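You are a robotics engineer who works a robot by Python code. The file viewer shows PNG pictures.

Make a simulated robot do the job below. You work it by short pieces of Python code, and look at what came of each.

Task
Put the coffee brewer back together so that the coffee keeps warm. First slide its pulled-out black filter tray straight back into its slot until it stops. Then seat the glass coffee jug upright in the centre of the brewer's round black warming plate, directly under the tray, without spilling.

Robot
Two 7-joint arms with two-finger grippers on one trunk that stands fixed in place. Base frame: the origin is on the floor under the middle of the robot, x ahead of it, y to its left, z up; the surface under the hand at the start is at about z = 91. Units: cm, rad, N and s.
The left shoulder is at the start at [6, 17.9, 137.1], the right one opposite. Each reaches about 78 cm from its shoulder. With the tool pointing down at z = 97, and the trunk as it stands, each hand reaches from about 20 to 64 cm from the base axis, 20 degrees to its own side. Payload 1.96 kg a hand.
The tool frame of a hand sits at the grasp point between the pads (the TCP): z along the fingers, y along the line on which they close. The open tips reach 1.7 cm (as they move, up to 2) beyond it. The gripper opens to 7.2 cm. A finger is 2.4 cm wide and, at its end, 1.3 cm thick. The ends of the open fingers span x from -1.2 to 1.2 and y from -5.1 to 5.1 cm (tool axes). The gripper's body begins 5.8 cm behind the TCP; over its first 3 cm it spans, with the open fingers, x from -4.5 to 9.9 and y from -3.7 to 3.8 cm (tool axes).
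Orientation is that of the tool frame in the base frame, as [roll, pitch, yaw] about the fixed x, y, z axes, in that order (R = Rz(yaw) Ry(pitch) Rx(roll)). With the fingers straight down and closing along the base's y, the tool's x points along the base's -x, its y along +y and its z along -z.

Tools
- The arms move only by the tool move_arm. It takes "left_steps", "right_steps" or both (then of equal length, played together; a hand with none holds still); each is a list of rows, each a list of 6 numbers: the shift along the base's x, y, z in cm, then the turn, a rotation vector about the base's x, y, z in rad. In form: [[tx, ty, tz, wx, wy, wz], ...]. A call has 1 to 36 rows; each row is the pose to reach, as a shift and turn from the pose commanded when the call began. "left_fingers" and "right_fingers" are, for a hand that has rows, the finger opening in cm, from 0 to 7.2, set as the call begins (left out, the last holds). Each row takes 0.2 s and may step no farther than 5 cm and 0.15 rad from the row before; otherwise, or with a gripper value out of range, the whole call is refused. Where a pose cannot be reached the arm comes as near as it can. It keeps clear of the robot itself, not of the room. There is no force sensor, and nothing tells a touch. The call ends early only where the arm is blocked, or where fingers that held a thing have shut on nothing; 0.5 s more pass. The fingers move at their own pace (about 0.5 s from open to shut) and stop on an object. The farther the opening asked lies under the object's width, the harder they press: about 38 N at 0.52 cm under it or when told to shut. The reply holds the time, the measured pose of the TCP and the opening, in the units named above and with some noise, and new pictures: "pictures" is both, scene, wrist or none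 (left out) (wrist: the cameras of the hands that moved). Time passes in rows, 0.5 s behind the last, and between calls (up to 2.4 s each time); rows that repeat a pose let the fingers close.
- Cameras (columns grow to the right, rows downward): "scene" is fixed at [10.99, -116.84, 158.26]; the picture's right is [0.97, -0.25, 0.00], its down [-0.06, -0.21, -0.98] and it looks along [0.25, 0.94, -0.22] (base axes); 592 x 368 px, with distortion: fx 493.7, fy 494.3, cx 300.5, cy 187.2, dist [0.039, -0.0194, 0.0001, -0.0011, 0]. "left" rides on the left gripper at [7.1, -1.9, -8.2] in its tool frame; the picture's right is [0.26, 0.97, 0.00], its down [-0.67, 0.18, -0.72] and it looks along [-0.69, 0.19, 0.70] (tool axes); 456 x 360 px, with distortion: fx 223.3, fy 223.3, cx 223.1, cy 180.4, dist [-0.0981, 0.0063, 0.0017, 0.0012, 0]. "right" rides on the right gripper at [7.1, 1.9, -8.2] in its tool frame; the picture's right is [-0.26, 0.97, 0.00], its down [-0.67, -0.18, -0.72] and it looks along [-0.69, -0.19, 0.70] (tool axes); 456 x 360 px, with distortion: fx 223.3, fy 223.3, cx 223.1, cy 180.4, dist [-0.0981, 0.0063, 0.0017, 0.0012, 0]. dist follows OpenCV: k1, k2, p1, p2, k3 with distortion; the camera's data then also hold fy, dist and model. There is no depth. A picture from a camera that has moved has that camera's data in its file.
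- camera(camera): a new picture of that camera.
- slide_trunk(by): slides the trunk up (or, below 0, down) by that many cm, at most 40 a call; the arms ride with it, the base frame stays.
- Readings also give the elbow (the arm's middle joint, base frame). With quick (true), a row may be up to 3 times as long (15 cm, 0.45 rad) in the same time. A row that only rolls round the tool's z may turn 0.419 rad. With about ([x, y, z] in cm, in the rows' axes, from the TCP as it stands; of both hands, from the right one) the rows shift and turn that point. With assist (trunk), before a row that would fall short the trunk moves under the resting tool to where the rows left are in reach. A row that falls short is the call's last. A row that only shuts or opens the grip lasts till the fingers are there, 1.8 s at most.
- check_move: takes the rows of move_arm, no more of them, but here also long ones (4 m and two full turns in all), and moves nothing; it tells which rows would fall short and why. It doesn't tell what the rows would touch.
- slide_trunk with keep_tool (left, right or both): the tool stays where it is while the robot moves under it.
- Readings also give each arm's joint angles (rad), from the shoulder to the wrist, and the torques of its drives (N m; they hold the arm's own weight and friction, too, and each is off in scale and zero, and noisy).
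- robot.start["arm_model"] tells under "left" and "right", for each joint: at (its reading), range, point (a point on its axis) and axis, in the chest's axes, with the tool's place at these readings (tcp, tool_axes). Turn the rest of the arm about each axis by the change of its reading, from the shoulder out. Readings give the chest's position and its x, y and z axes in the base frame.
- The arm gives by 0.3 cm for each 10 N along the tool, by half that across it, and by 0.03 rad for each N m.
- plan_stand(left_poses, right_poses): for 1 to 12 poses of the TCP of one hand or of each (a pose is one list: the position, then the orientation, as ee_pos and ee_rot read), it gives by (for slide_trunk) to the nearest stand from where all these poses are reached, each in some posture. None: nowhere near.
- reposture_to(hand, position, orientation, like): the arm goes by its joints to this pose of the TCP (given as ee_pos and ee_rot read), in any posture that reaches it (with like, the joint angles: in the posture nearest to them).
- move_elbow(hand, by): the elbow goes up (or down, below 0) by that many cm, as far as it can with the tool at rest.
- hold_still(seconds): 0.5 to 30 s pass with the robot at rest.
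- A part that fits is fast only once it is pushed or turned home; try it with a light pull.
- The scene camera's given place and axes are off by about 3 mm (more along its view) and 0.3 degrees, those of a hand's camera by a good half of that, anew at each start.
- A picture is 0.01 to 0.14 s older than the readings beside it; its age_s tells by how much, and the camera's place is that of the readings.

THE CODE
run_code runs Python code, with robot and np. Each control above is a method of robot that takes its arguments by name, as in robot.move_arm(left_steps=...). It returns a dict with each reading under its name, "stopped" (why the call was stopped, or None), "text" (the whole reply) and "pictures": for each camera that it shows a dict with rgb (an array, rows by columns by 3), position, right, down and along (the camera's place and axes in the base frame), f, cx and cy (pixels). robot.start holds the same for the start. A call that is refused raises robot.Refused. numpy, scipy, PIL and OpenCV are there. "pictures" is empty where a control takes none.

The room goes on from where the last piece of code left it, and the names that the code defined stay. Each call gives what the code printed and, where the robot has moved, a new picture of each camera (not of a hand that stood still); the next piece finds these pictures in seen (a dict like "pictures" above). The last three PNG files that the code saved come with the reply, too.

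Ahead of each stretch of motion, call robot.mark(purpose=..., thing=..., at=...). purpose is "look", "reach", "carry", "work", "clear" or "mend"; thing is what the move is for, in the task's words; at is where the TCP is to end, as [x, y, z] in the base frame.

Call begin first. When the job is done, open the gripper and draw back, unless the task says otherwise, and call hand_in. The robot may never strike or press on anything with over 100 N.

Request:
begin()

```text
The code runs in /workdir/runs/start0.
time_s: 0.0
left_ee_pos: [32.51, 45.46, 147.95]
left_ee_rot: [-3.139, -0.002, 3.14]
left_grip_width: 7.18
left_joint angles: [1.918, 0.457, 1.517, 1.45, 2.684, -1.655, 2.691]
left_joint torques: [0.15, -5.69, 3.65, -5.64, 0.01, -0.03, 0.02]
left_elbow: [5.18, 30.36, 161.49]
right_ee_pos: [40.29, 0.87, 148.09]
right_ee_rot: [3.141, -0.003, -3.14]
right_grip_width: 7.2
right_joint angles: [0.555, 0.532, 1.531, 1.408, 2.606, -1.689, -2.244]
right_joint torques: [-0.08, -7.14, 3.57, -4.94, -0.01, -0.01, -0.01]
right_elbow: [19.71, -22.39, 160.0]
trunk travel left (down, up): [-91.6, 7.4]
chest position: [0.09, 0.11, 137.04]
chest axes: [[1.0, 0.0, -0.0013], [0.0, 1.0, -0.0011], [0.0013, 0.0011, 1.0]]
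at 0 s; pictures: scene, right, left
```

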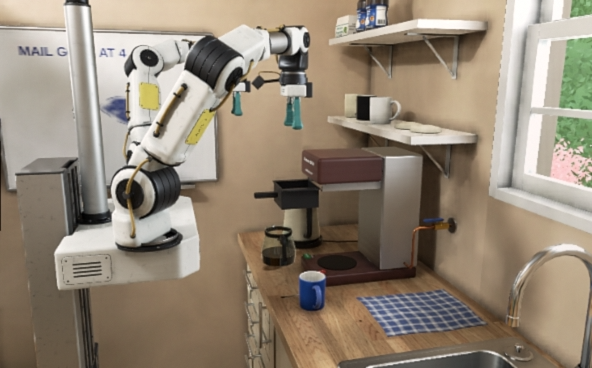

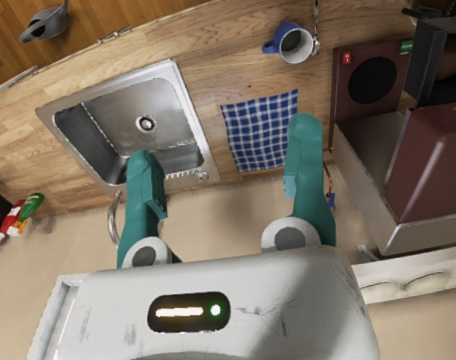

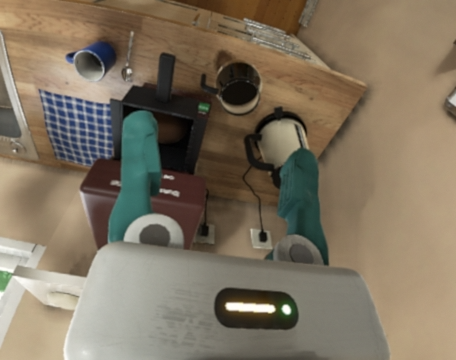

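```python
from PIL import Image
import cv2, json
S=robot.start
print(S.keys())
for k,p in S['pictures'].items():
    print(k,{a:(b if a!='rgb' else b.shape) for a,b in p.items()})
print(S['arm_model'])
def save(p,name,box=None,s=3):
    im=Image.fromarray(p['rgb'] if isinstance(p,dict) else p)
    if box: im=im.crop(box)
    im=im.resize((int(im.width*s),int(im.height*s)),Image.BICUBIC); im.save(name)
save(S['pictures']['scene'],'a.png',(230,130,460,330),5)
save(S['pictures']['left'],'b.png',(60,20,340,260),4)
save(S['pictures']['right'],'c.png',(250,0,456,260),4)
```

```text
dict_keys(['stopped', 'text', 'time_s', 'left_ee_pos', 'left_ee_rot', 'left_grip_width', 'left_joint angles', 'left_joint torques', 'left_elbow', 'right_ee_pos', 'right_ee_rot', 'right_grip_width', 'right_joint angles', 'right_joint torques', 'right_elbow', 'trunk travel left (down, up)', 'chest position', 'chest axes', 'pictures', 'arm_model'])
scene {'position': array([  10.99, -116.84,  158.26]), 'right': array([ 0.967 , -0.2549,  0.    ]), 'down': array([-0.0554, -0.2101, -0.9761]), 'along': array([ 0.2488,  0.9439, -0.2173]), 'f': 493.7, 'cx': 300.5, 'cy': 187.2, 'fy': 494.3, 'dist': array([ 0.039 , -0.0194,  0.0001, -0.0011,  0.    ]), 'model': 'radial', 'age_s': 0.059, 'rgb': (368, 592, 3)}
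right {'position': array([ 33.34,   2.88, 156.35]), 'right': array([2.586e-01, 9.660e-01, 4.000e-04]), 'down': array([ 0.6757, -0.1813,  0.7146]), 'along': array([ 0.6904, -0.1845, -0.6996]), 'f': 223.3, 'cx': 223.1, 'cy': 180.4, 'fy': 223.3, 'dist': array([-0.0981,  0.0063,  0.0017,  0.0012,  0.    ]), 'model': 'radial', 'age_s': 0.044, 'rgb': (360, 456, 3)}
left {'position': array([ 25.53,  43.52, 156.27]), 'right': array([-2.617e-01,  9.651e-01,  7.000e-04]), 'down': array([0.6754, 0.1826, 0.7145]), 'along': array([ 0.6895,  0.1874, -0.6996]), 'f': 223.3, 'cx': 223.1, 'cy': 180.4, 'fy': 223.3, 'dist': array([-0.0981,  0.0063,  0.0017,  0.0012,  0.    ]), 'model': 'radial', 'age_s': 0.031, 'rgb': (360, 456, 3)}
{'left': {'at': [1.91899, 0.45693, 1.51617, 1.45037, 2.68362, -1.65457, 2.69112], 'range': [[-2.25147, 2.25147], [-0.31416, 2.70526], [-2.56563, 2.56563], [0.03491, 2.56563], [-2.86234, 2.86234], [-2.00713, 0.95993], [-3.00197, 3.00197]], 'point': [[5.84, 17.71, -9.93], [5.83, 17.7, 0.07], [4.6, 21.05, 7.34], [4.92, 30.2, 24.22], [13.0, 35.81, 28.17], [32.1, 45.04, 29.99], [32.11, 45.05, 22.99]], 'axis': [[-0.0013, -0.0011, 1.0], [-0.94, -0.3411, -0.0016], [0.1516, -0.4137, -0.8977], [-0.3565, 0.8242, -0.44], [-0.897, -0.4337, -0.0855], [0.4353, -0.9003, -0.0006], [-0.0014, -0.0013, 1.0]], 'slides': [False, False, False, False, False, False, False], 'tcp': [32.12, 45.07, 11.19], 'tool_axes': [[-1.0, 0.0001, -0.0014], [0.0001, 1.0, 0.0013], [0.0014, 0.0013, -1.0]]}, 'right': {'at': [0.55554, 0.5325, 1.5303, 1.40813, 2.60543, -1.68965, -2.24467], 'range': [[-2.25147, 2.25147], [-0.31416, 2.70526], [-2.56563, 2.56563], [0.03491, 2.56563], [-2.86234, 2.86234], [-2.00713, 0.95993], [-3.00197, 3.00197]], 'point': [[5.84, -18.0, -9.97], [5.83, -18.01, 0.03], [9.31, -20.19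, 7.0], [19.37, -22.39, 23.22], [26.72, -16.0, 27.38], [39.9, 0.52, 29.95], [39.91, 0.53, 22.95]], 'axis': [[0.0013, 0.0011, -1.0], [0.5274, 0.8496, 0.0016], [0.4303, -0.2688, 0.8617], [-0.7106, 0.4878, 0.507], [0.619, 0.7761, 0.1208], [0.7818, -0.6235, 0.0002], [0.0016, 0.0017, -1.0]], 'slides': [False, False, False, False, False, False, False], 'tcp': [39.93, 0.55, 11.15], 'tool_axes': [[-1.0, -0.0006, -0.0016], [-0.0006, 1.0, 0.0017], [0.0016, 0.0017, -1.0]]}}
at 0 s; pictures: a.png, b.png, c.png
```

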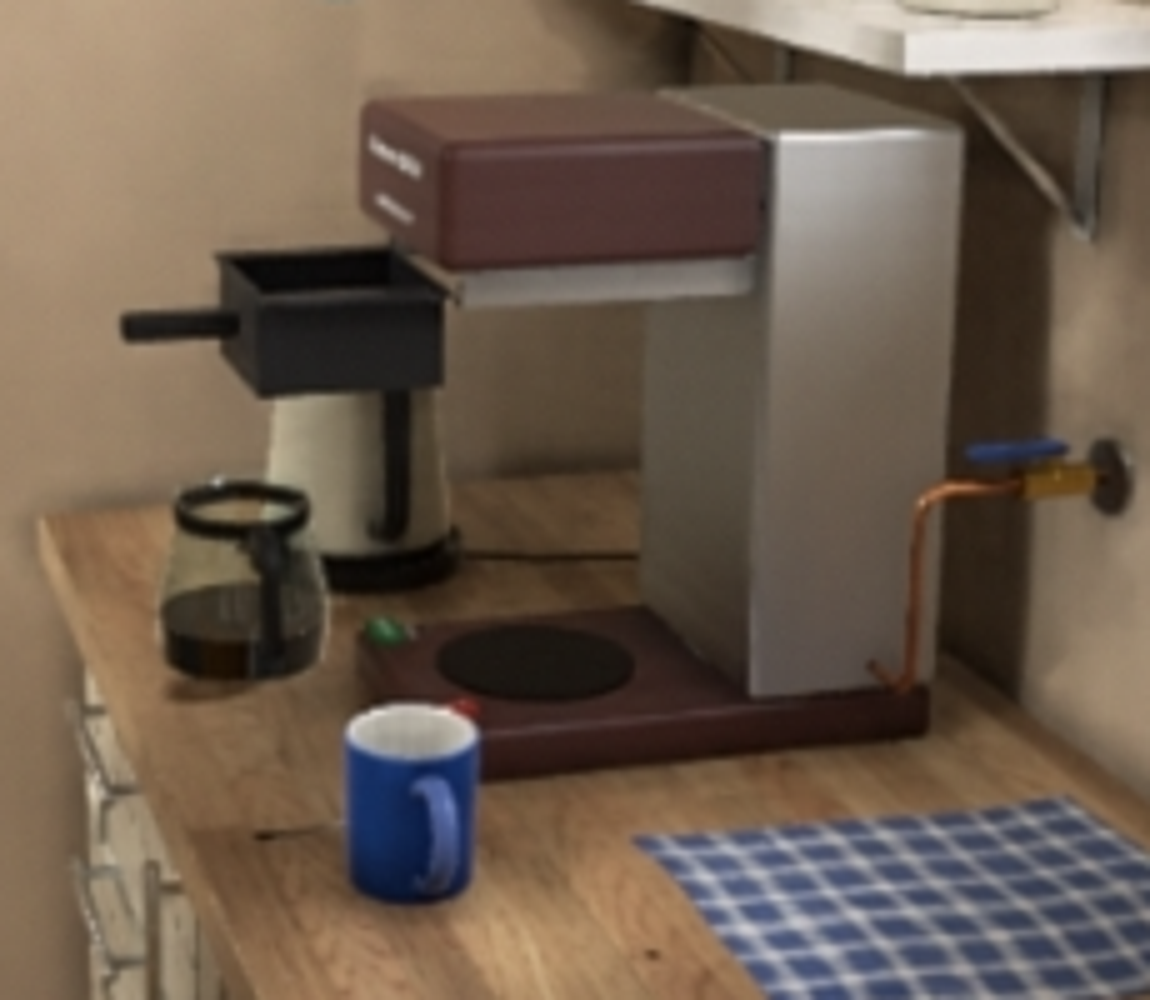

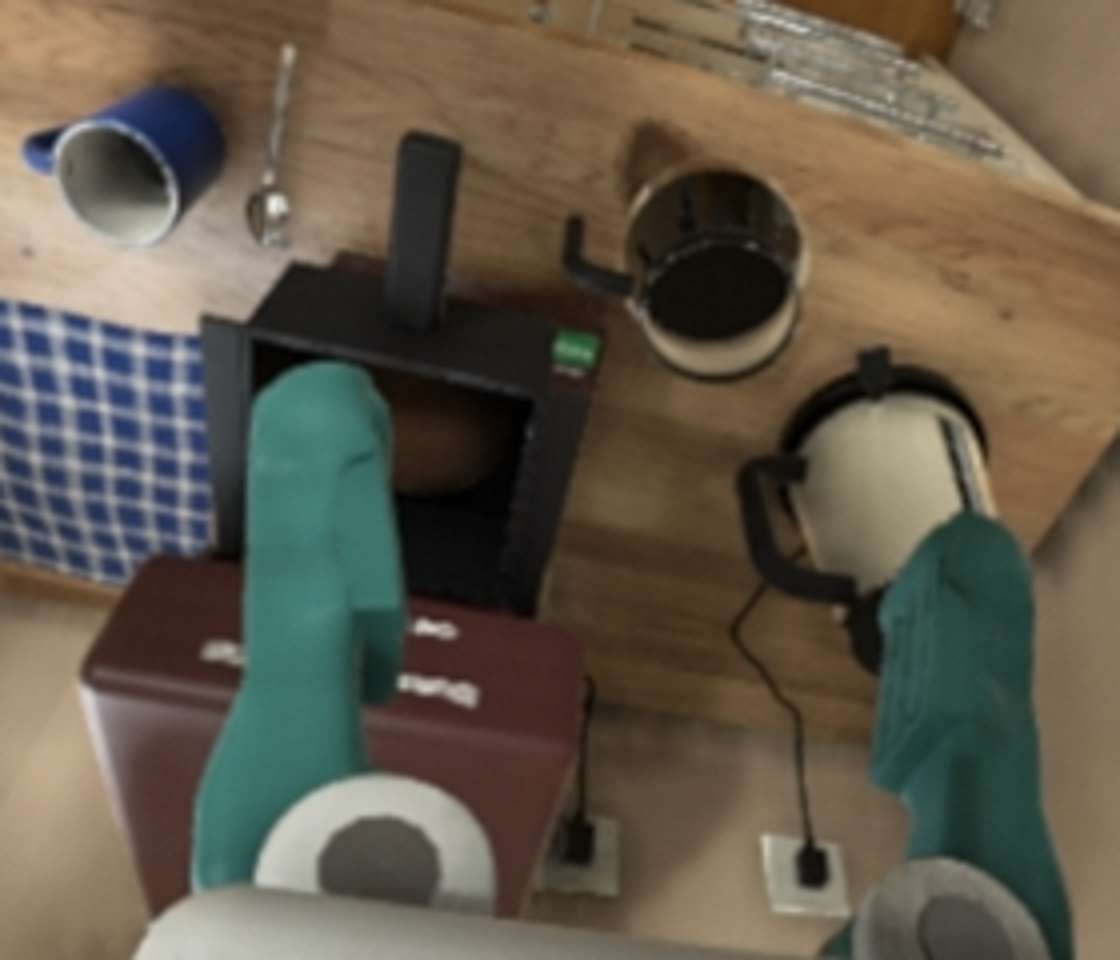

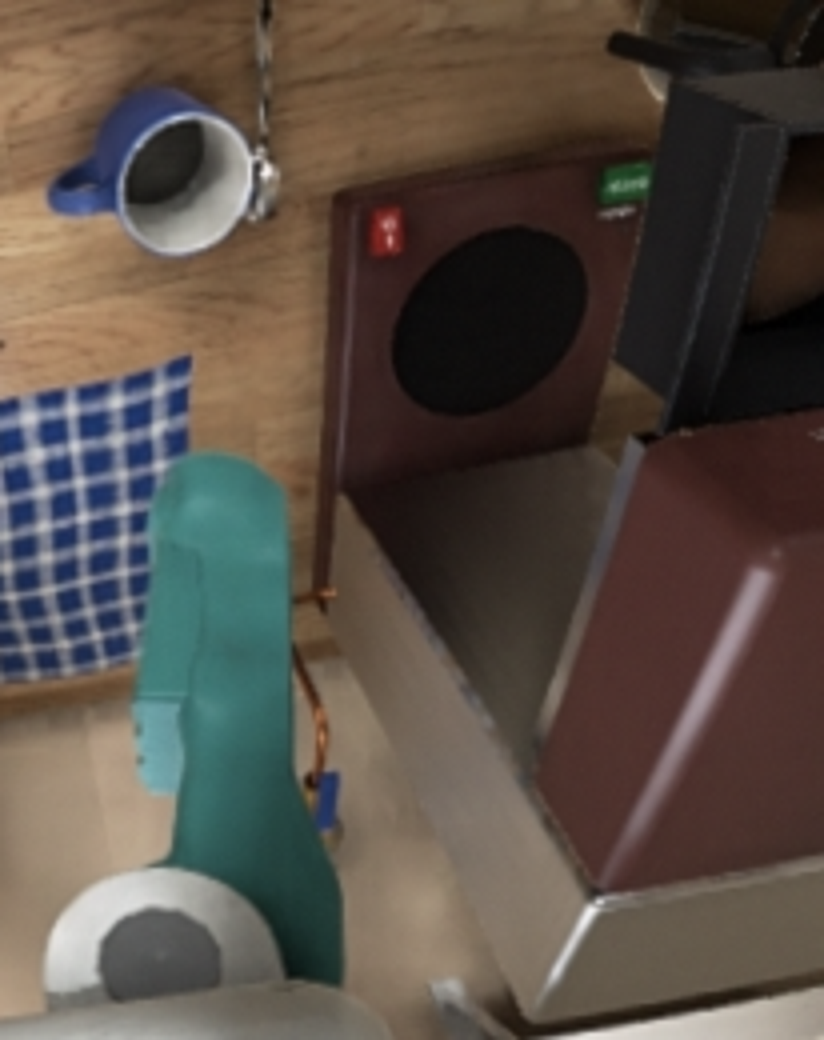

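```python
from scipy.spatial.transform import Rotation as Rot
def K(p): return np.array([[p['f'],0,p['cx']],[0,p.get('fy',p['f']),p['cy']],[0,0,1.]])
def ray(p,uv):
    n=cv2.undistortPointsIter(np.array([[uv]],float),K(p),np.array(p['dist'],float),None,None,(3,100,1e-9))[0,0]
    d=n[0]*p['right']+n[1]*p['down']+p['along']; return np.array(p['position']),d/np.linalg.norm(d)
def proj(p,X):
    X=np.atleast_2d(np.array(X,float))-p['position']
    c=np.stack([X@p['right'],X@p['down'],X@p['along']],1)
    return cv2.projectPoints(c,np.zeros(3),np.zeros(3),K(p),np.array(p['dist'],float))[0][:,0]
def tri(*obs):
    A=np.zeros((3,3));b=np.zeros(3);R=[]
    for p,uv in obs:
        o,d=ray(p,uv);M=np.eye(3)-np.outer(d,d);A+=M;b+=M@o;R.append((M,o))
    X=np.linalg.solve(A,b); return X.round(2),[round(float(np.linalg.norm(M@(X-o))),2) for M,o in R]
def onz(p,uv,z):
    o,d=ray(p,uv);return (o+d*(z-o[2])/d[2]).round(2)
def avg(cam,n=8):
    ps=[robot.camera(camera=cam)['pictures'][cam] for _ in range(n)]
    p=dict(ps[0]);p['rgb']=np.mean([q['rgb'] for q in ps],0).round().astype(np.uint8)
    for k in ['position','right','down','along']: p[k]=np.mean([q[k] for q in ps],0)
    return p
S0,L0,R0=avg('scene'),avg('left'),avg('right')
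s=lambda u,v:(S0,(230+u/5-.5,130+v/5-.5))
l=lambda u,v:(L0,(60+u/4-.5,20+v/4-.5))
r=lambda u,v:(R0,(250+u/4-.5,v/4-.5))
print('green',tri(s(385,630),l(577,350),r(628,183)))
print('red',tri(s(463,707),r(386,230)))
print('plate',tri(s(535,662),r(490,320)))
print('mug top',tri(s(412,733),l(117,180),r(186,183)))
print('tray handle tip top',tri(s(124,316),l(430,145)))
print('tray handle root top',tri(s(234,314),l(410,322)))
print('tray front right top',tri(s(258,298),l(205,318),r(740,125)))
print('tray front right bot',tri(s(260,396),l(295,265),r(675,80)))
print('head front right top',tri(s(448,145),l(85,680),r(772,550)))
print('head front left top',tri(s(367,102),l(578,748)))
print('jug top',tri(s(243,505),l(718,305)))
print('jug handle end',tri(s(273,660),l(575,220),r(612,42)))
print('jug handle corner',tri(s(273,555),l(573,265)))
def gam(p,g=0.6): return (255*(p['rgb']/255.)**g).astype(np.uint8)
save(gam(S0),'a.png',(250,210,320,280),14)
save(gam(L0),'b.png',(185,40,285,130),10)
save(gam(R0),'c.png',(376,0,456,70),12)
```

```text
green (array([56.8 , 46.12, 95.4 ]), [0.6, 0.34, 0.37])
red (array([56.98, 29.29, 96.  ]), [0.1, 0.1])
plate (array([64.93, 37.56, 95.32]), [0.22, 0.22])
mug top (array([ 49.88,  15.85, 100.35]), [0.38, 0.16, 0.37])
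tray handle tip top (array([ 36.56,  38.21, 121.69]), [0.24, 0.24])
tray handle root top (array([ 43.82,  38.12, 121.45]), [0.25, 0.25])
tray front right top (array([ 44.17,  30.32, 123.92]), [0.67, 0.36, 0.6])
tray front right bot (array([ 44.43,  32.03, 117.3 ]), [0.46, 0.32, 0.29])
head front right top (array([ 55.51,  28.11, 133.5 ]), [0.36, 0.32, 0.44])
head front left top (array([ 55.25,  48.23, 133.37]), [0.19, 0.19])
jug top (array([ 47.61,  53.67, 103.24]), [0.22, 0.22])
jug handle end (array([47.95, 44.  , 94.65]), [0.55, 0.21, 0.44])
jug handle corner (array([ 47.78,  44.51, 102.38]), [0.23, 0.23])
at 0 s; pictures: a.png, b.png, c.png
```

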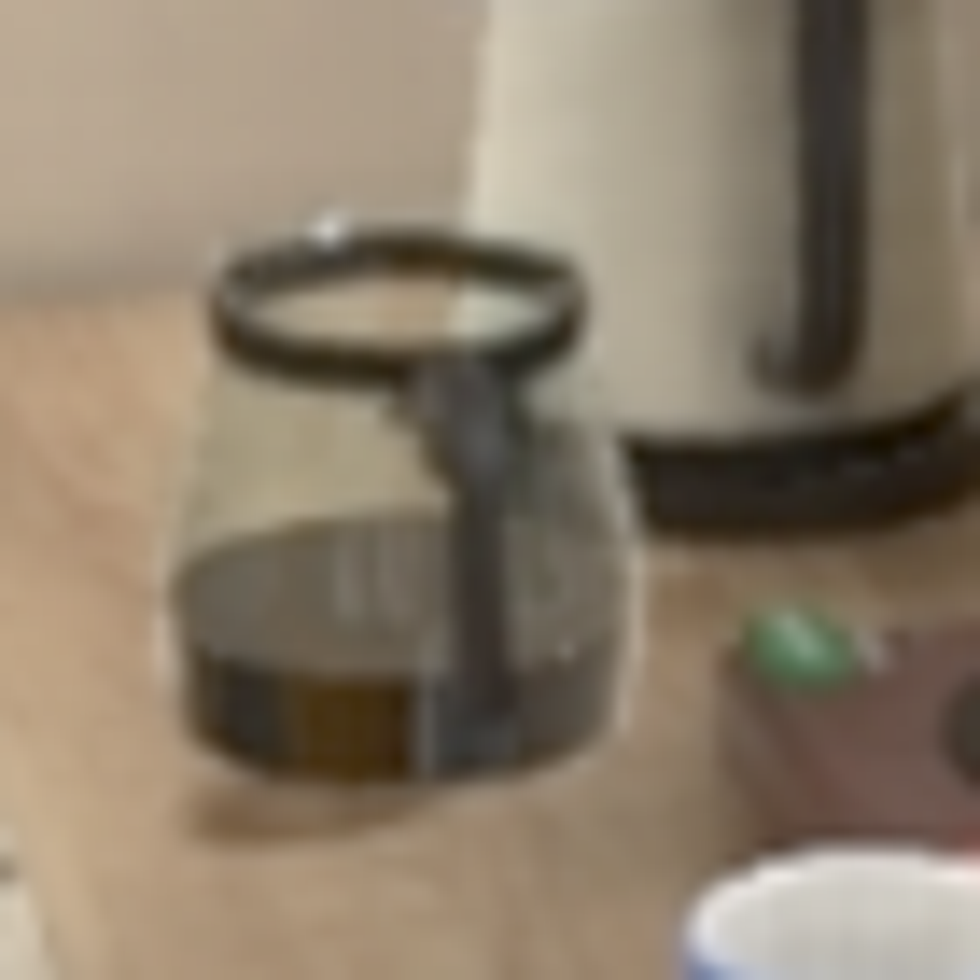

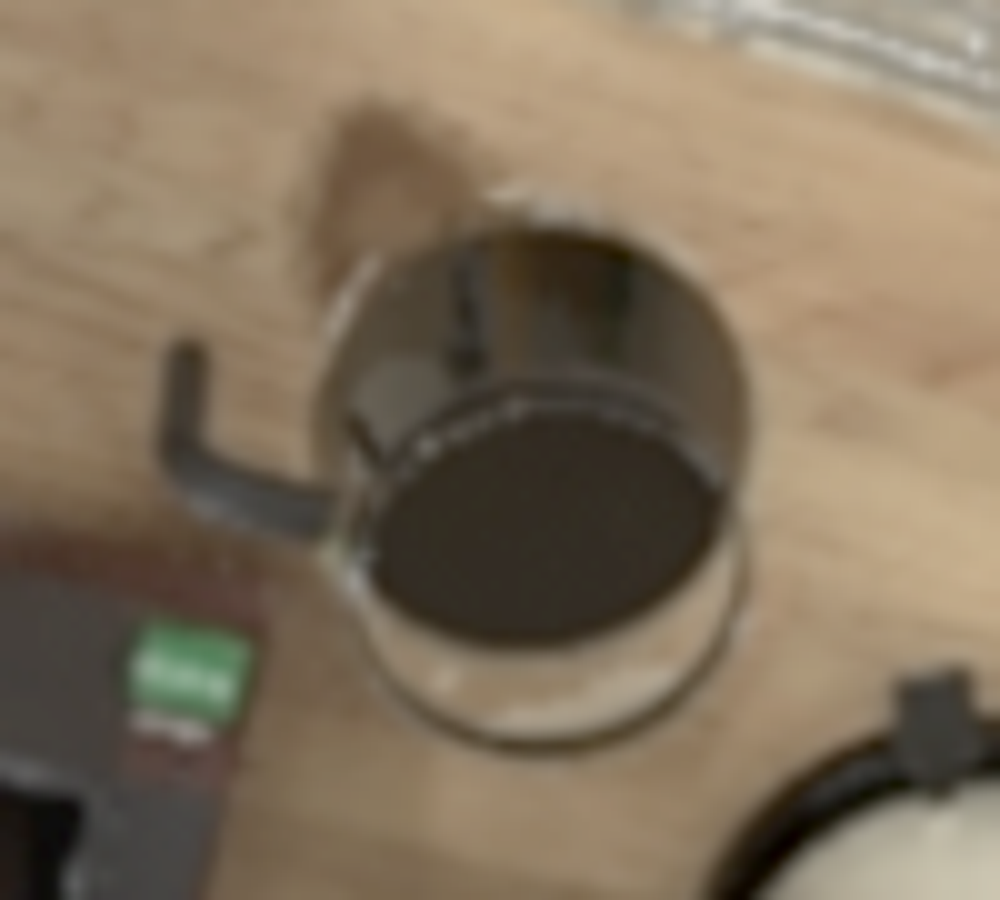

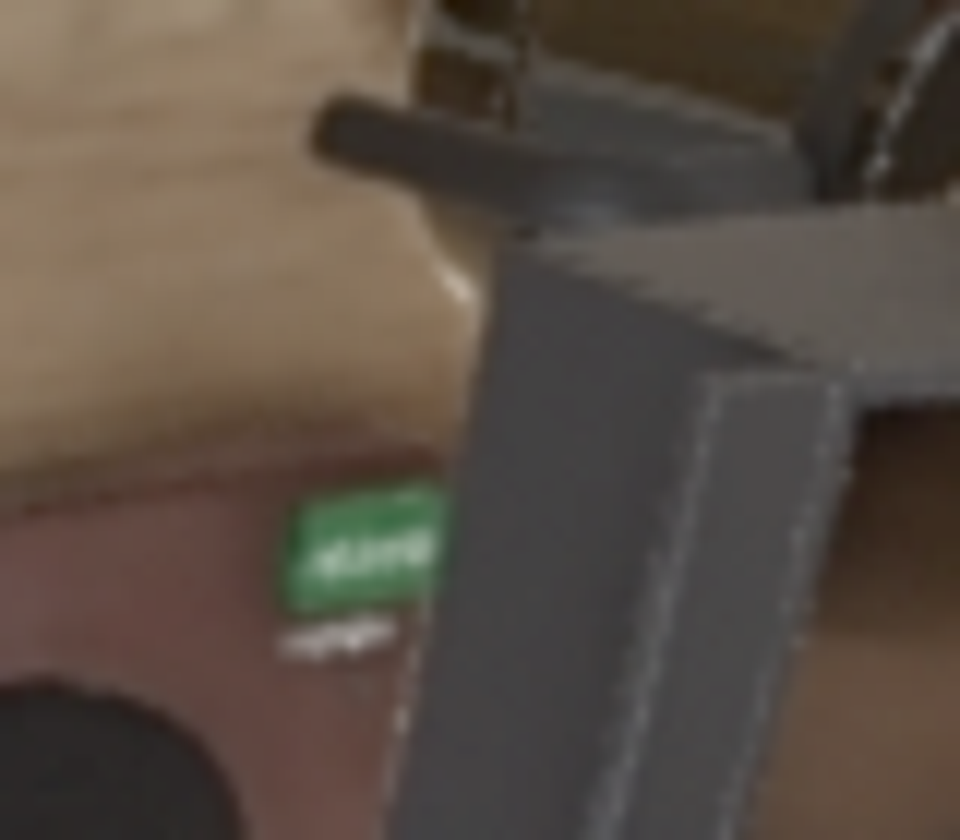

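```python
def Rtool(yaw,pitch):
    y,p=np.radians(yaw),np.radians(pitch)
    z=np.array([np.cos(y)*np.cos(p),np.sin(y)*np.cos(p),-np.sin(p)])
    x=np.array([np.cos(y)*np.sin(p),np.sin(y)*np.sin(p),np.cos(p)])
    return np.stack([x,np.cross(z,x),z],1)
def rpy(R): return Rot.from_matrix(R).as_euler('xyz')
def pose(P,yaw,pitch): return [float(v) for v in list(P)+list(rpy(Rtool(yaw,pitch)))]
AM=S['arm_model']['left']
def fk(q,chest=np.array(S['chest position'])):
    C=np.array(S['chest axes']).T
    R=np.eye(3);t=np.zeros(3);pts=[]
    for i in range(7):
        a=np.array(AM['axis'][i]);a/=np.linalg.norm(a);p=np.array(AM['point'][i])
        pts.append(R@p+t)
        Ri=Rot.from_rotvec(a*(q[i]-AM['at'][i])).as_matrix()
        t=R@(p-Ri@p)+t;R=R@Ri
    T=R@np.array(AM['tcp'])+t;Rt=R@np.array(AM['tool_axes']).T
    return C@T+chest,C@Rt,np.array(pts)@C.T+chest
print(fk(S['left_joint angles']))
P=[pose([32,38.2,121],0,25),pose([50,38.2,121],0,25),pose([47.8,39,102],90,22),pose([47.8,44.5,100],90,22),pose([58,31.5,104.3],40,22)]
print(robot.plan_stand(left_poses=P)['text'])
for p in P: print(robot.plan_stand(left_poses=[p])['text'])
save(gam(S0,.8),'a.png',(200,10,330,140),8)
save(gam(S0,.6),'b.png',(245,160,345,220),11)
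save(gam(L0,.5),'c.png',(100,45,220,185),8)
```

```text
(array([ 32.26531747,  45.14221469, 148.1602152 ]), array([[-1.00000002e+00,  1.82559096e-03,  5.50363154e-04],
       [ 1.82226515e-03,  9.99999782e-01, -1.37698654e-04],
       [-5.50743236e-04, -1.36834478e-04, -1.00000311e+00]]), array([[  5.917091  ,  17.809077  , 127.082927  ],
       [  5.92009199,  17.81007403, 137.082951  ],
       [  4.70269494,  21.16975614, 144.35061488],
       [  5.05433362,  30.33672914, 161.22080138],
       [ 13.14563374,  35.93760966, 165.1606393 ],
       [ 32.26128115,  45.13923251, 166.96027637],
       [ 32.26533514,  45.1391683 , 159.96025311]]))
by: -20.0
by: 0.0
by: 0.0
by: -10.0
by: -10.0
by: 0.0
at 0 s; pictures: scene, a.png, b.png, c.png
```

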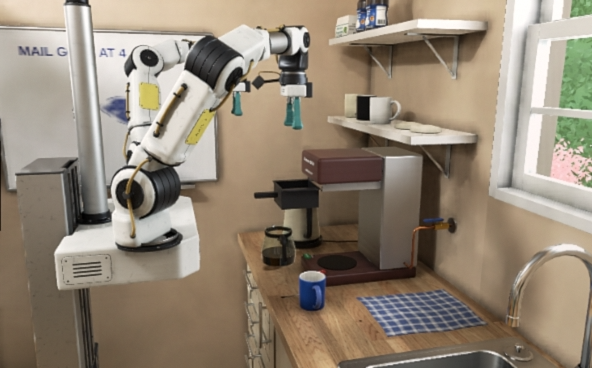

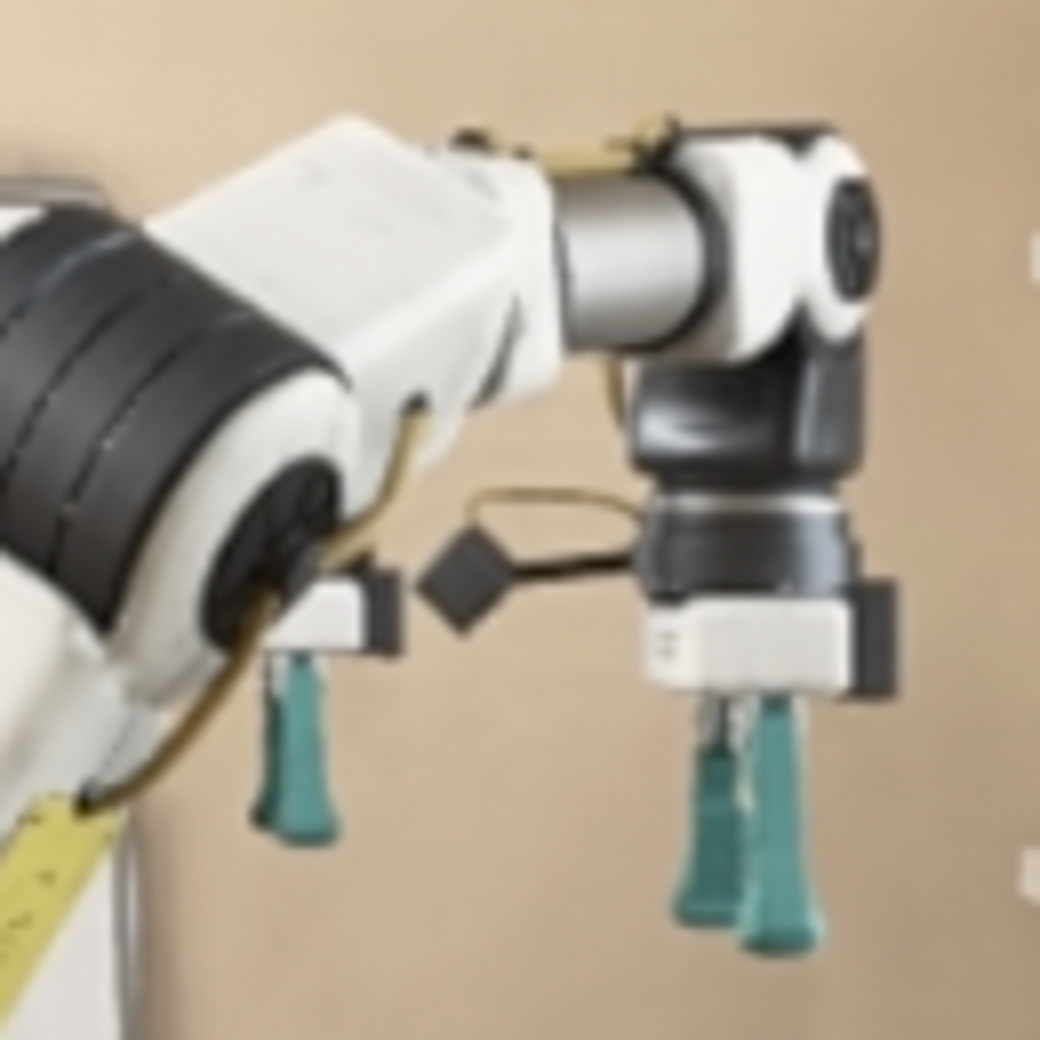

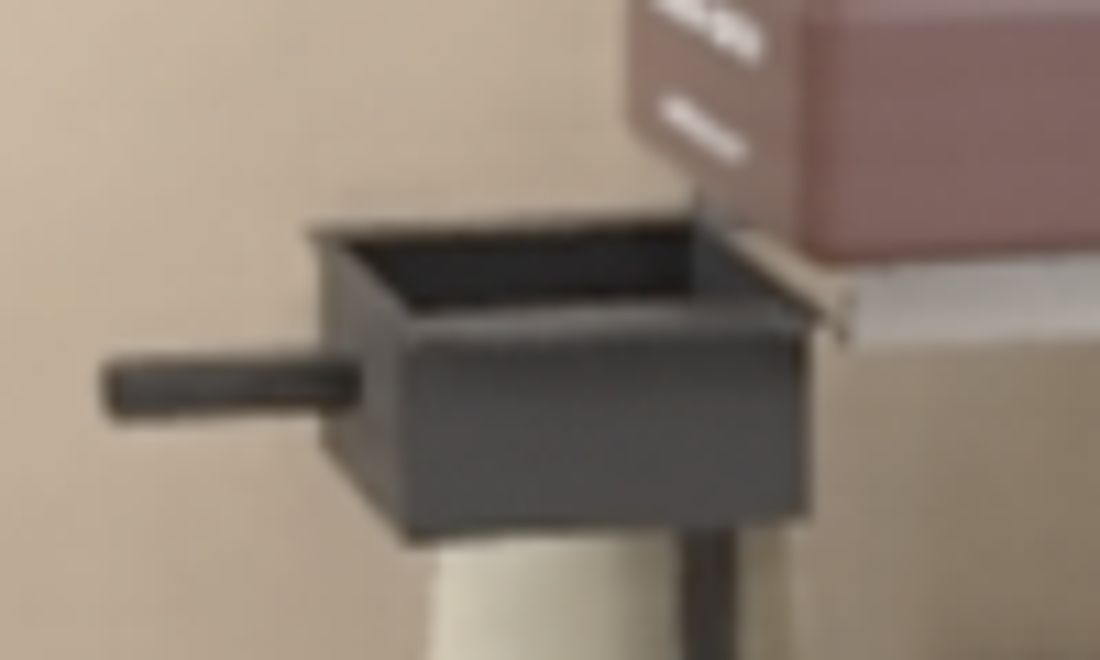

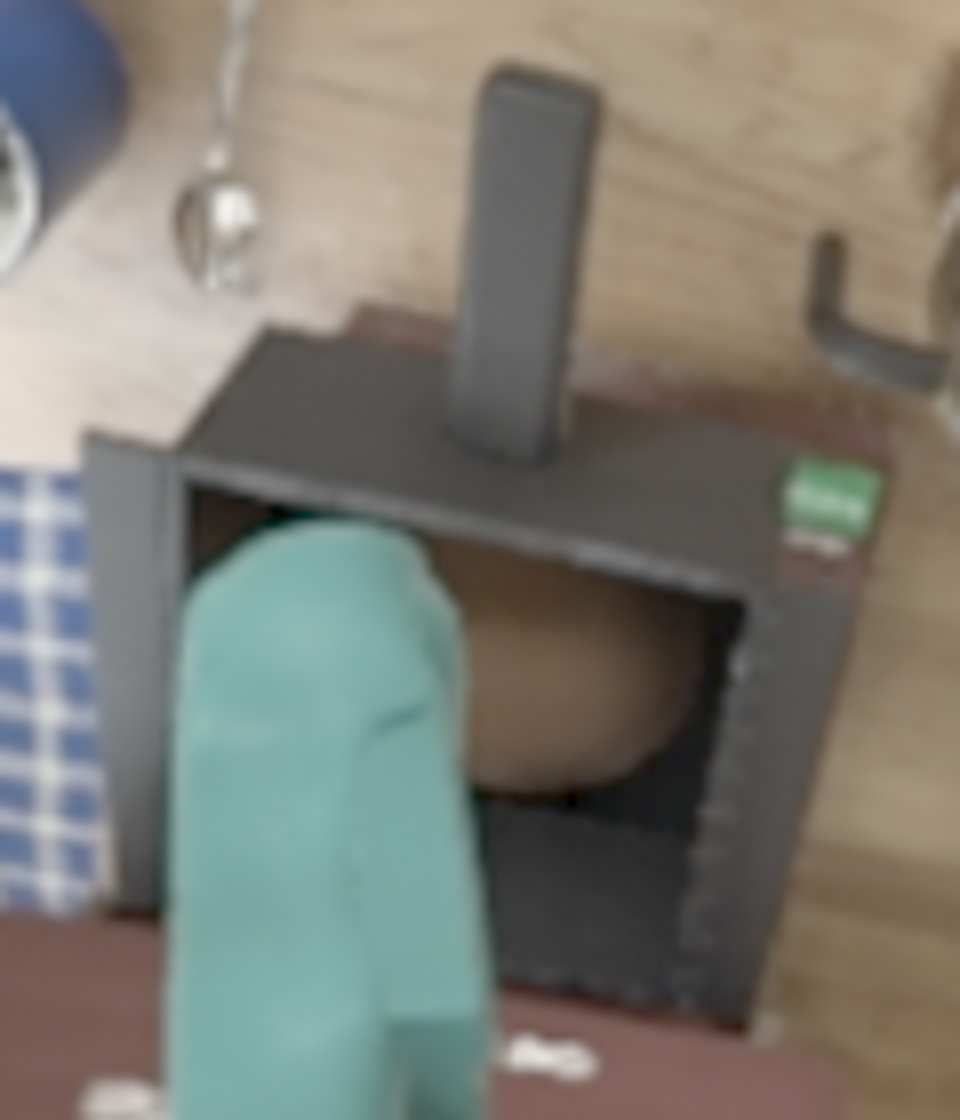

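```python
l2=lambda u,v:(L0,(100+u/8-.5,45+v/8-.5))
for n,uv in dict(fr=(83,433),br=(105,900),fl=(860,590),bl=(750,1020)).items(): print(n,onz(*l2(*uv),124))
for n,uv in dict(a=(478,95),b=(602,110),c=(448,420),d=(560,440)).items(): print(n,onz(*l2(*uv),121.3))
print('base side',onz(*r(345,205),95),onz(*r(328,590),95),'front',onz(*r(345,195),95),onz(*r(640,152),95))
print('flange R',onz(*r(742,127),124),onz(*r(665,425),124))
print('head edge R',onz(*r(762,578),133.5),onz(*r(608,885),133.5))
print('col corner',tri(s(778,138),r(597,903)),tri(s(960,128),r(535,1018)),tri(s(752,697),r(342,493)))
# plate outline
def contour(p,seed,thr,box,s=6):
    g=cv2.resize(p['rgb'][box[1]:box[3],box[0]:box[2],0],None,fx=s,fy=s,interpolation=cv2.INTER_CUBIC)
    n,lab=cv2.connectedComponents((g<thr).astype(np.uint8))
    m=(lab==lab[int((seed[1]-box[1])*s),int((seed[0]-box[0])*s)]).astype(np.uint8)
    c=max(cv2.findContours(m,cv2.RETR_EXTERNAL,cv2.CHAIN_APPROX_NONE)[0],key=len)[:,0]
    return (c+.5)/s-.5+box[:2]
def circ(P):
    A=np.c_[2*P[:,:2],np.ones(len(P))];c=np.linalg.lstsq(A,(P[:,:2]**2).sum(1),rcond=None)[0]
    r_=np.sqrt(c[2]+c[0]**2+c[1]**2);return c[:2].round(2),round(r_,2),round(np.std(np.linalg.norm(P[:,:2]-c[:2],axis=1)),2)
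print(R0['rgb'][80,340:402:3,0],S0['rgb'][262,310:365:3,0])
c=contour(R0,(372,80),30,(344,52,400,108))[::10]
for z in (94.6,95,95.4): print(z,circ(np.array([onz(R0,u,z) for u in c])))
print('counter edge',onz(*l(420,0),91),onz(*l(1100,207),91),onz(*s(40,520),91),onz(*s(250,995),91))
print('spot',tri(s(651,954),l(28,252),r(0,345)))
print('cloth corner',tri(s(634,838),r(191,355)))
print('spoon end',tri(s(255,836),l(290,46)))
from scipy.optimize import least_squares
lo,hi=np.array(AM['range']).T
def ik(P,R,q0,dz=0,w=.05):
    ch=np.array(S['chest position'])+[0,0,dz]
    def f(q):
        T,Rt,_=fk(q,ch);return np.r_[T-P,30*Rot.from_matrix(Rt@R.T).as_rotvec(),w*(q-q0)]
    s_=least_squares(f,np.clip(q0,lo+.04,hi-.04),bounds=(lo+.03,hi-.03));return s_.x,np.linalg.norm(s_.fun[:6]),fk(s_.x,ch)[2]
np.set_printoptions(precision=2,suppress=True,linewidth=160)
rng=np.random.default_rng(0)
for dz in (0,-10,-20,-30):
  for P,y,p in [([47.8,44.5,100],90,22),([35,38.2,121],0,30)]:
    print('dz',dz,P)
    out=[]
    for k in range(10):
        q,e,pts=ik(np.array(P),Rtool(y,p),rng.uniform(lo,hi) if k else np.array(S['left_joint angles'])-[0,0,0,0,0,0,3],dz)
        if e<.1: print('  ',k,q,pts[3],pts[5])
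```

```text
fr [ 44.39  30.44 124.  ]
br [ 56.65  30.08 124.  ]
fl [ 44.12  45.88 124.  ]
bl [ 56.58  45.79 124.  ]
a [ 37.29  37.   121.3 ]
b [ 37.03  39.27 121.3 ]
c [ 43.9   36.96 121.3 ]
d [ 43.79  39.27 121.3 ]
base side [55.31 26.92 95.  ] [87.54 27.46 95.  ] front [54.67 26.9  95.  ] [55.29 46.61 95.  ]
flange R [ 44.51  29.75 124.  ] [ 56.34  29.77 124.  ]
head edge R [ 56.61  27.6  133.5 ] [ 75.76  27.65 133.5 ]
col corner (array([ 77.13,  27.51, 133.44]), [0.17, 0.17]) (array([ 89.99,  27.62, 133.56]), [0.18, 0.18]) (array([77.03, 27.76, 95.39]), [0.3, 0.3])
[57 54 51 23 10 12 12 12 13 13 13 13 13 13 14 15 15 15 19 55 55] [57 59 53 27 27 28 28 27 27 27 26 27 26 27 27 26 53 50 46]
94.6 (array([66.11, 38.02]), np.float64(7.06), np.float64(0.08))
95 (array([65.9 , 37.79]), np.float64(7.02), np.float64(0.08))
95.4 (array([65.68, 37.56]), np.float64(6.97), np.float64(0.08))
counter edge [38.09 31.74 91.  ] [37.94 80.19 91.  ] [37.23 91.67 91.  ] [37.07  4.65 91.  ]
spot (array([60.75,  3.7 , 91.01]), [0.6, 0.26, 0.36])
cloth corner (array([64.74, 17.33, 91.36]), [0.37, 0.37])
spoon end (array([42.06, 23.87, 91.24]), [0.46, 0.46])
dz 0 [47.8, 44.5, 100]
   0 [ 0.73  1.75  0.74  1.18  0.75 -1.57  2.49] [ 26.91  33.48 129.73] [ 47.79  27.07 107.04]
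   1 [-0.38  1.84 -0.89  1.18  2.83 -0.66  2.27] [ 30.51  10.83 127.77] [ 47.79  27.07 107.04]
   2 [-0.02  1.59 -0.32  1.18 -1.24  0.93 -0.49] [ 32.87  18.49 133.42] [ 47.8   27.07 107.04]
   4 [-0.02  1.59 -0.32  1.18 -1.24  0.93 -0.49] [ 32.87  18.49 133.42] [ 47.8   27.07 107.04]
   5 [-0.02  1.59 -0.32  1.18 -1.24  0.93 -0.49] [ 32.87  18.49 133.42] [ 47.8   27.07 107.04]
   7 [-0.15  1.64 -0.51  1.18 -0.99  0.82 -0.56] [ 32.58  15.6  132.12] [ 47.8   27.07 107.04]
dz 0 [35, 38.2, 121]
   0 [ 2.22  1.02  1.15  2.51  2.35  0.2  -0.65] [ -5.96  38.62 149.97] [ 18.72  38.2  130.39]
   1 [ 2.22  1.02  1.15  2.51  2.35  0.2  -0.66] [ -5.96  38.62 149.96] [ 18.72  38.2  130.39]
   2 [ 2.22  1.02  1.15  2.51 -0.79 -0.2   2.49] [ -5.96  38.62 149.96] [ 18.72  38.2  130.39]
   3 [ 2.22  1.02  1.15  2.51 -0.79 -0.2   2.49] [ -5.96  38.62 149.96] [ 18.72  38.2  130.39]
   4 [ 2.05  0.77  0.99  2.51 -1.12 -0.42  2.97] [ -0.73  37.04 155.15] [ 18.72  38.21 130.39]
   5 [ 2.22  1.02  1.15  2.51 -0.79 -0.2   2.49] [ -5.96  38.62 149.96] [ 18.72  38.2  130.39]
   6 [ 2.22  1.02  1.15  2.51  2.35  0.2  -0.65] [ -5.96  38.62 149.96] [ 18.72  38.2  130.39]
   8 [1.76 0.56 0.73 2.51 1.97 0.64 0.03] [  5.03  34.53 158.53] [ 18.72  38.2  130.39]
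   9 [-0.43  1.65 -1.31  2.51 -0.37 -1.98 -1.94] [ 31.74   9.77 134.14] [ 18.72  38.2  130.39]
dz -10 [47.8, 44.5, 100]
   0 [ 0.88  1.51  0.87  1.51  0.79 -1.71  2.42] [ 25.2   36.99 126.62] [ 47.79  27.07 107.04]
   1 [ 0.13  1.2  -0.11  1.51  1.64 -1.06  2.66] [ 32.04  21.52 133.74] [ 47.79  27.07 107.04]
   2 [-0.52  1.61 -0.99  1.51 -0.22  0.54 -1.07] [ 30.7    6.95 124.23] [ 47.8   27.07 107.04]
   3 [-0.03  1.23 -0.31  1.51 -1.33  0.93 -0.51] [ 32.46  18.09 133.05] [ 47.8   27.07 107.04]
   7 [ 1.02  1.71  1.1   1.51  0.49 -1.84  2.24] [ 22.5   38.71 121.76] [ 47.79  27.07 107.04]
   9 [-0.17  1.29 -0.49  1.51 -1.14  0.81 -0.56] [ 32.56  14.84 131.75] [ 47.8   27.07 107.04]
dz -10 [35, 38.2, 121]
   0 [ 2.22  2.41  1.93  2.54  1.23 -1.36 -0.  ] [ -3.01  34.87 107.86] [ 18.73  38.24 130.4 ]
   1 [ 0.74 -0.   -0.27  2.54 -1.45 -0.83 -2.43] [  7.68  20.66 154.08] [ 18.74  38.25 130.41]
   2 [ 1.97  2.68  2.18  2.54  1.1  -1.61 -0.11] [  3.07  31.71 103.86] [ 18.73  38.24 130.4 ]
   4 [-0.51 -0.07 -1.51  2.54 -1.47 -0.77 -2.43] [  6.11  21.65 154.02] [ 18.74  38.25 130.4 ]
   5 [ 1.97  2.68  2.18  2.54  1.1  -1.61 -0.11] [  3.07  31.71 103.86] [ 18.73  38.24 130.4 ]
   6 [ 1.32 -0.    0.31  2.54  1.69  0.83  0.72] [  7.73  20.63 154.08] [ 18.73  38.24 130.4 ]
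   7 [ 2.22  2.41  1.93  2.54  1.23 -1.36 -0.  ] [ -3.01  34.87 107.86] [ 18.73  38.24 130.4 ]
dz -20 [47.8, 44.5, 100]
   0 [ 0.96  1.25  0.98  1.69  0.93 -1.75  2.33] [ 23.29  37.66 123.76] [ 47.79  27.07 107.04]
   1 [ 0.91  1.19  0.91  1.69  1.   -1.7   2.37] [ 23.84  36.63 125.12] [ 47.79  27.07 107.04]
   2 [-0.28  1.02 -0.62  1.69 -1.07  0.78 -0.74] [ 29.96  13.03 128.89] [ 47.8   27.07 107.04]
   3 [-0.7   1.66 -1.35  1.69  0.5   0.56 -1.79] [ 28.59   3.09 114.  ] [ 47.8   27.07 107.04]
   6 [-0.73  2.01 -1.61  1.69 -2.04 -0.79  1.01] [ 26.41   3.97 105.73] [ 47.8   27.07 107.04]
   7 [-0.41  1.12 -0.81  1.69  2.3  -0.66  2.28] [ 30.12   9.93 126.69] [ 47.79  27.07 107.04]
   8 [ 0.41  0.9   0.23  1.69  1.48 -1.26  2.52] [ 27.59  26.28 131.19] [ 47.79  27.07 107.04]
   9 [-0.26  2.65 -2.54  1.69 -1.33 -1.41  0.93] [21.16 15.71 94.64] [ 47.8   27.07 107.04]
dz -20 [35, 38.2, 121]
   0 [ 2.22  1.75  2.15  2.41  1.67 -1.06  0.22] [ -8.06  40.95 114.03] [ 18.72  38.2  130.39]
   1 [ 0.99 -0.28 -0.02  2.41  1.32  0.85  1.26] [  3.52  14.29 143.96] [ 18.75  38.28 130.36]
   2 [ 1.02 -0.28  0.01  2.41 -1.81 -0.86 -1.88] [  3.71  14.17 143.96] [ 18.75  38.28 130.36]
   4 [ 1.   -0.28 -0.01  2.41 -1.82 -0.86 -1.88] [  3.6   14.24 143.96] [ 18.75  38.28 130.36]
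   6 [ 1.02 -0.28  0.01  2.41 -1.81 -0.86 -1.88] [  3.7   14.18 143.96] [ 18.75  38.28 130.36]
   7 [ 2.22  1.75  2.15  2.41  1.67 -1.06  0.22] [ -8.06  40.95 114.03] [ 18.72  38.2  130.39]
   8 [ 0.99 -0.28 -0.02  2.41  1.32  0.85  1.26] [  3.56  14.27 143.96] [ 18.75  38.28 130.36]
   9 [ 1.01 -0.28 -0.    2.41  1.33  0.86  1.26] [  3.63  14.22 143.96] [ 18.75  38.28 130.36]
dz -30 [47.8, 44.5, 100]
   0 [ 1.01  0.98  1.07  1.75  1.12 -1.72  2.21] [ 20.86  36.04 120.68] [ 47.79  27.07 107.04]
   1 [-0.6   1.02 -1.11  1.75  2.61 -0.63  1.87] [ 27.29   6.94 119.95] [ 47.79  27.07 107.04]
   2 [ 0.39  0.63  0.21  1.75  1.61 -1.24  2.31] [ 23.48  24.2  126.86] [ 47.79  27.07 107.04]
   3 [ 1.14  1.32  1.39  1.75  0.76 -1.98  2.01] [ 19.89  40.37 113.1 ] [ 47.79  27.07 107.04]
   5 [-0.64  1.09 -1.18  1.75  2.76 -0.6   1.76] [ 27.53   5.83 118.47] [ 47.79  27.07 107.04]
   7 [ 0.82  0.79  0.78  1.75  1.34 -1.52  2.28] [ 21.87  31.48 124.37] [ 47.79  27.07 107.04]
   8 [ 0.67  0.7   0.57  1.75  1.45 -1.4   2.3 ] [ 22.51  28.6  125.76] [ 47.79  27.07 107.04]
   9 [-0.2   0.69 -0.52  1.75 -1.18  0.93 -0.91] [ 25.36  15.67 125.99] [ 47.8   27.07 107.04]
dz -30 [35, 38.2, 121]
   0 [ 2.22  1.41  2.34  2.17  2.02 -1.03  0.18] [ -7.99  40.2  113.81] [ 18.72  38.2  130.39]
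   7 [ 1.84  1.74  2.54  2.17  1.67 -1.46  0.31] [  0.55  44.43 105.42] [ 18.72  38.2  130.39]
   9 [ 2.22  1.41  2.34  2.17  2.02 -1.03  0.18] [ -7.99  40.2  113.82] [ 18.72  38.2  130.39]
at 0 s; pictures: none, as the robot has not moved
```

```python
robot.mark(purpose="reach",thing="black filter tray",at=[32.5,45.5,130])
st=robot.slide_trunk(by=-18)
print(st['text'])
S1,L1,R1=avg('scene'),avg('left'),avg('right')
save(gam(L1,.6),'a.png',(0,40,340,300),3.5)
save(gam(R1,.6),'b.png',(256,0,456,260),4)
```

```text
time_s: 2.8
left_ee_pos: [32.38, 45.31, 130.19]
left_ee_rot: [-3.139, -0.002, 3.14]
left_grip_width: 7.18
left_joint angles: [1.922, 0.456, 1.518, 1.45, 2.684, -1.656, 2.691]
left_joint torques: [-0.54, -5.26, 3.31, -5.59, -0.08, 0.04, 0.06]
left_elbow: [5.33, 30.35, 143.23]
right_ee_pos: [40.26, 0.82, 130.22]
right_ee_rot: [-3.141, -0.003, -3.14]
right_grip_width: 7.2
right_joint angles: [0.557, 0.531, 1.531, 1.407, 2.608, -1.691, -2.246]
right_joint torques: [-0.41, -6.58, 3.26, -4.77, -0.07, 0.07, 0.02]
right_elbow: [19.58, -22.34, 142.22]
trunk travel left (down, up): [-73.6, 25.4]
chest position: [0.15, 0.1, 119.08]
chest axes: [[1.0, 0.0, -0.001], [0.0, 1.0, -0.001], [0.001, 0.001, 1.0]]
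at 3 s; pictures: scene, right, left, a.png, b.png
```

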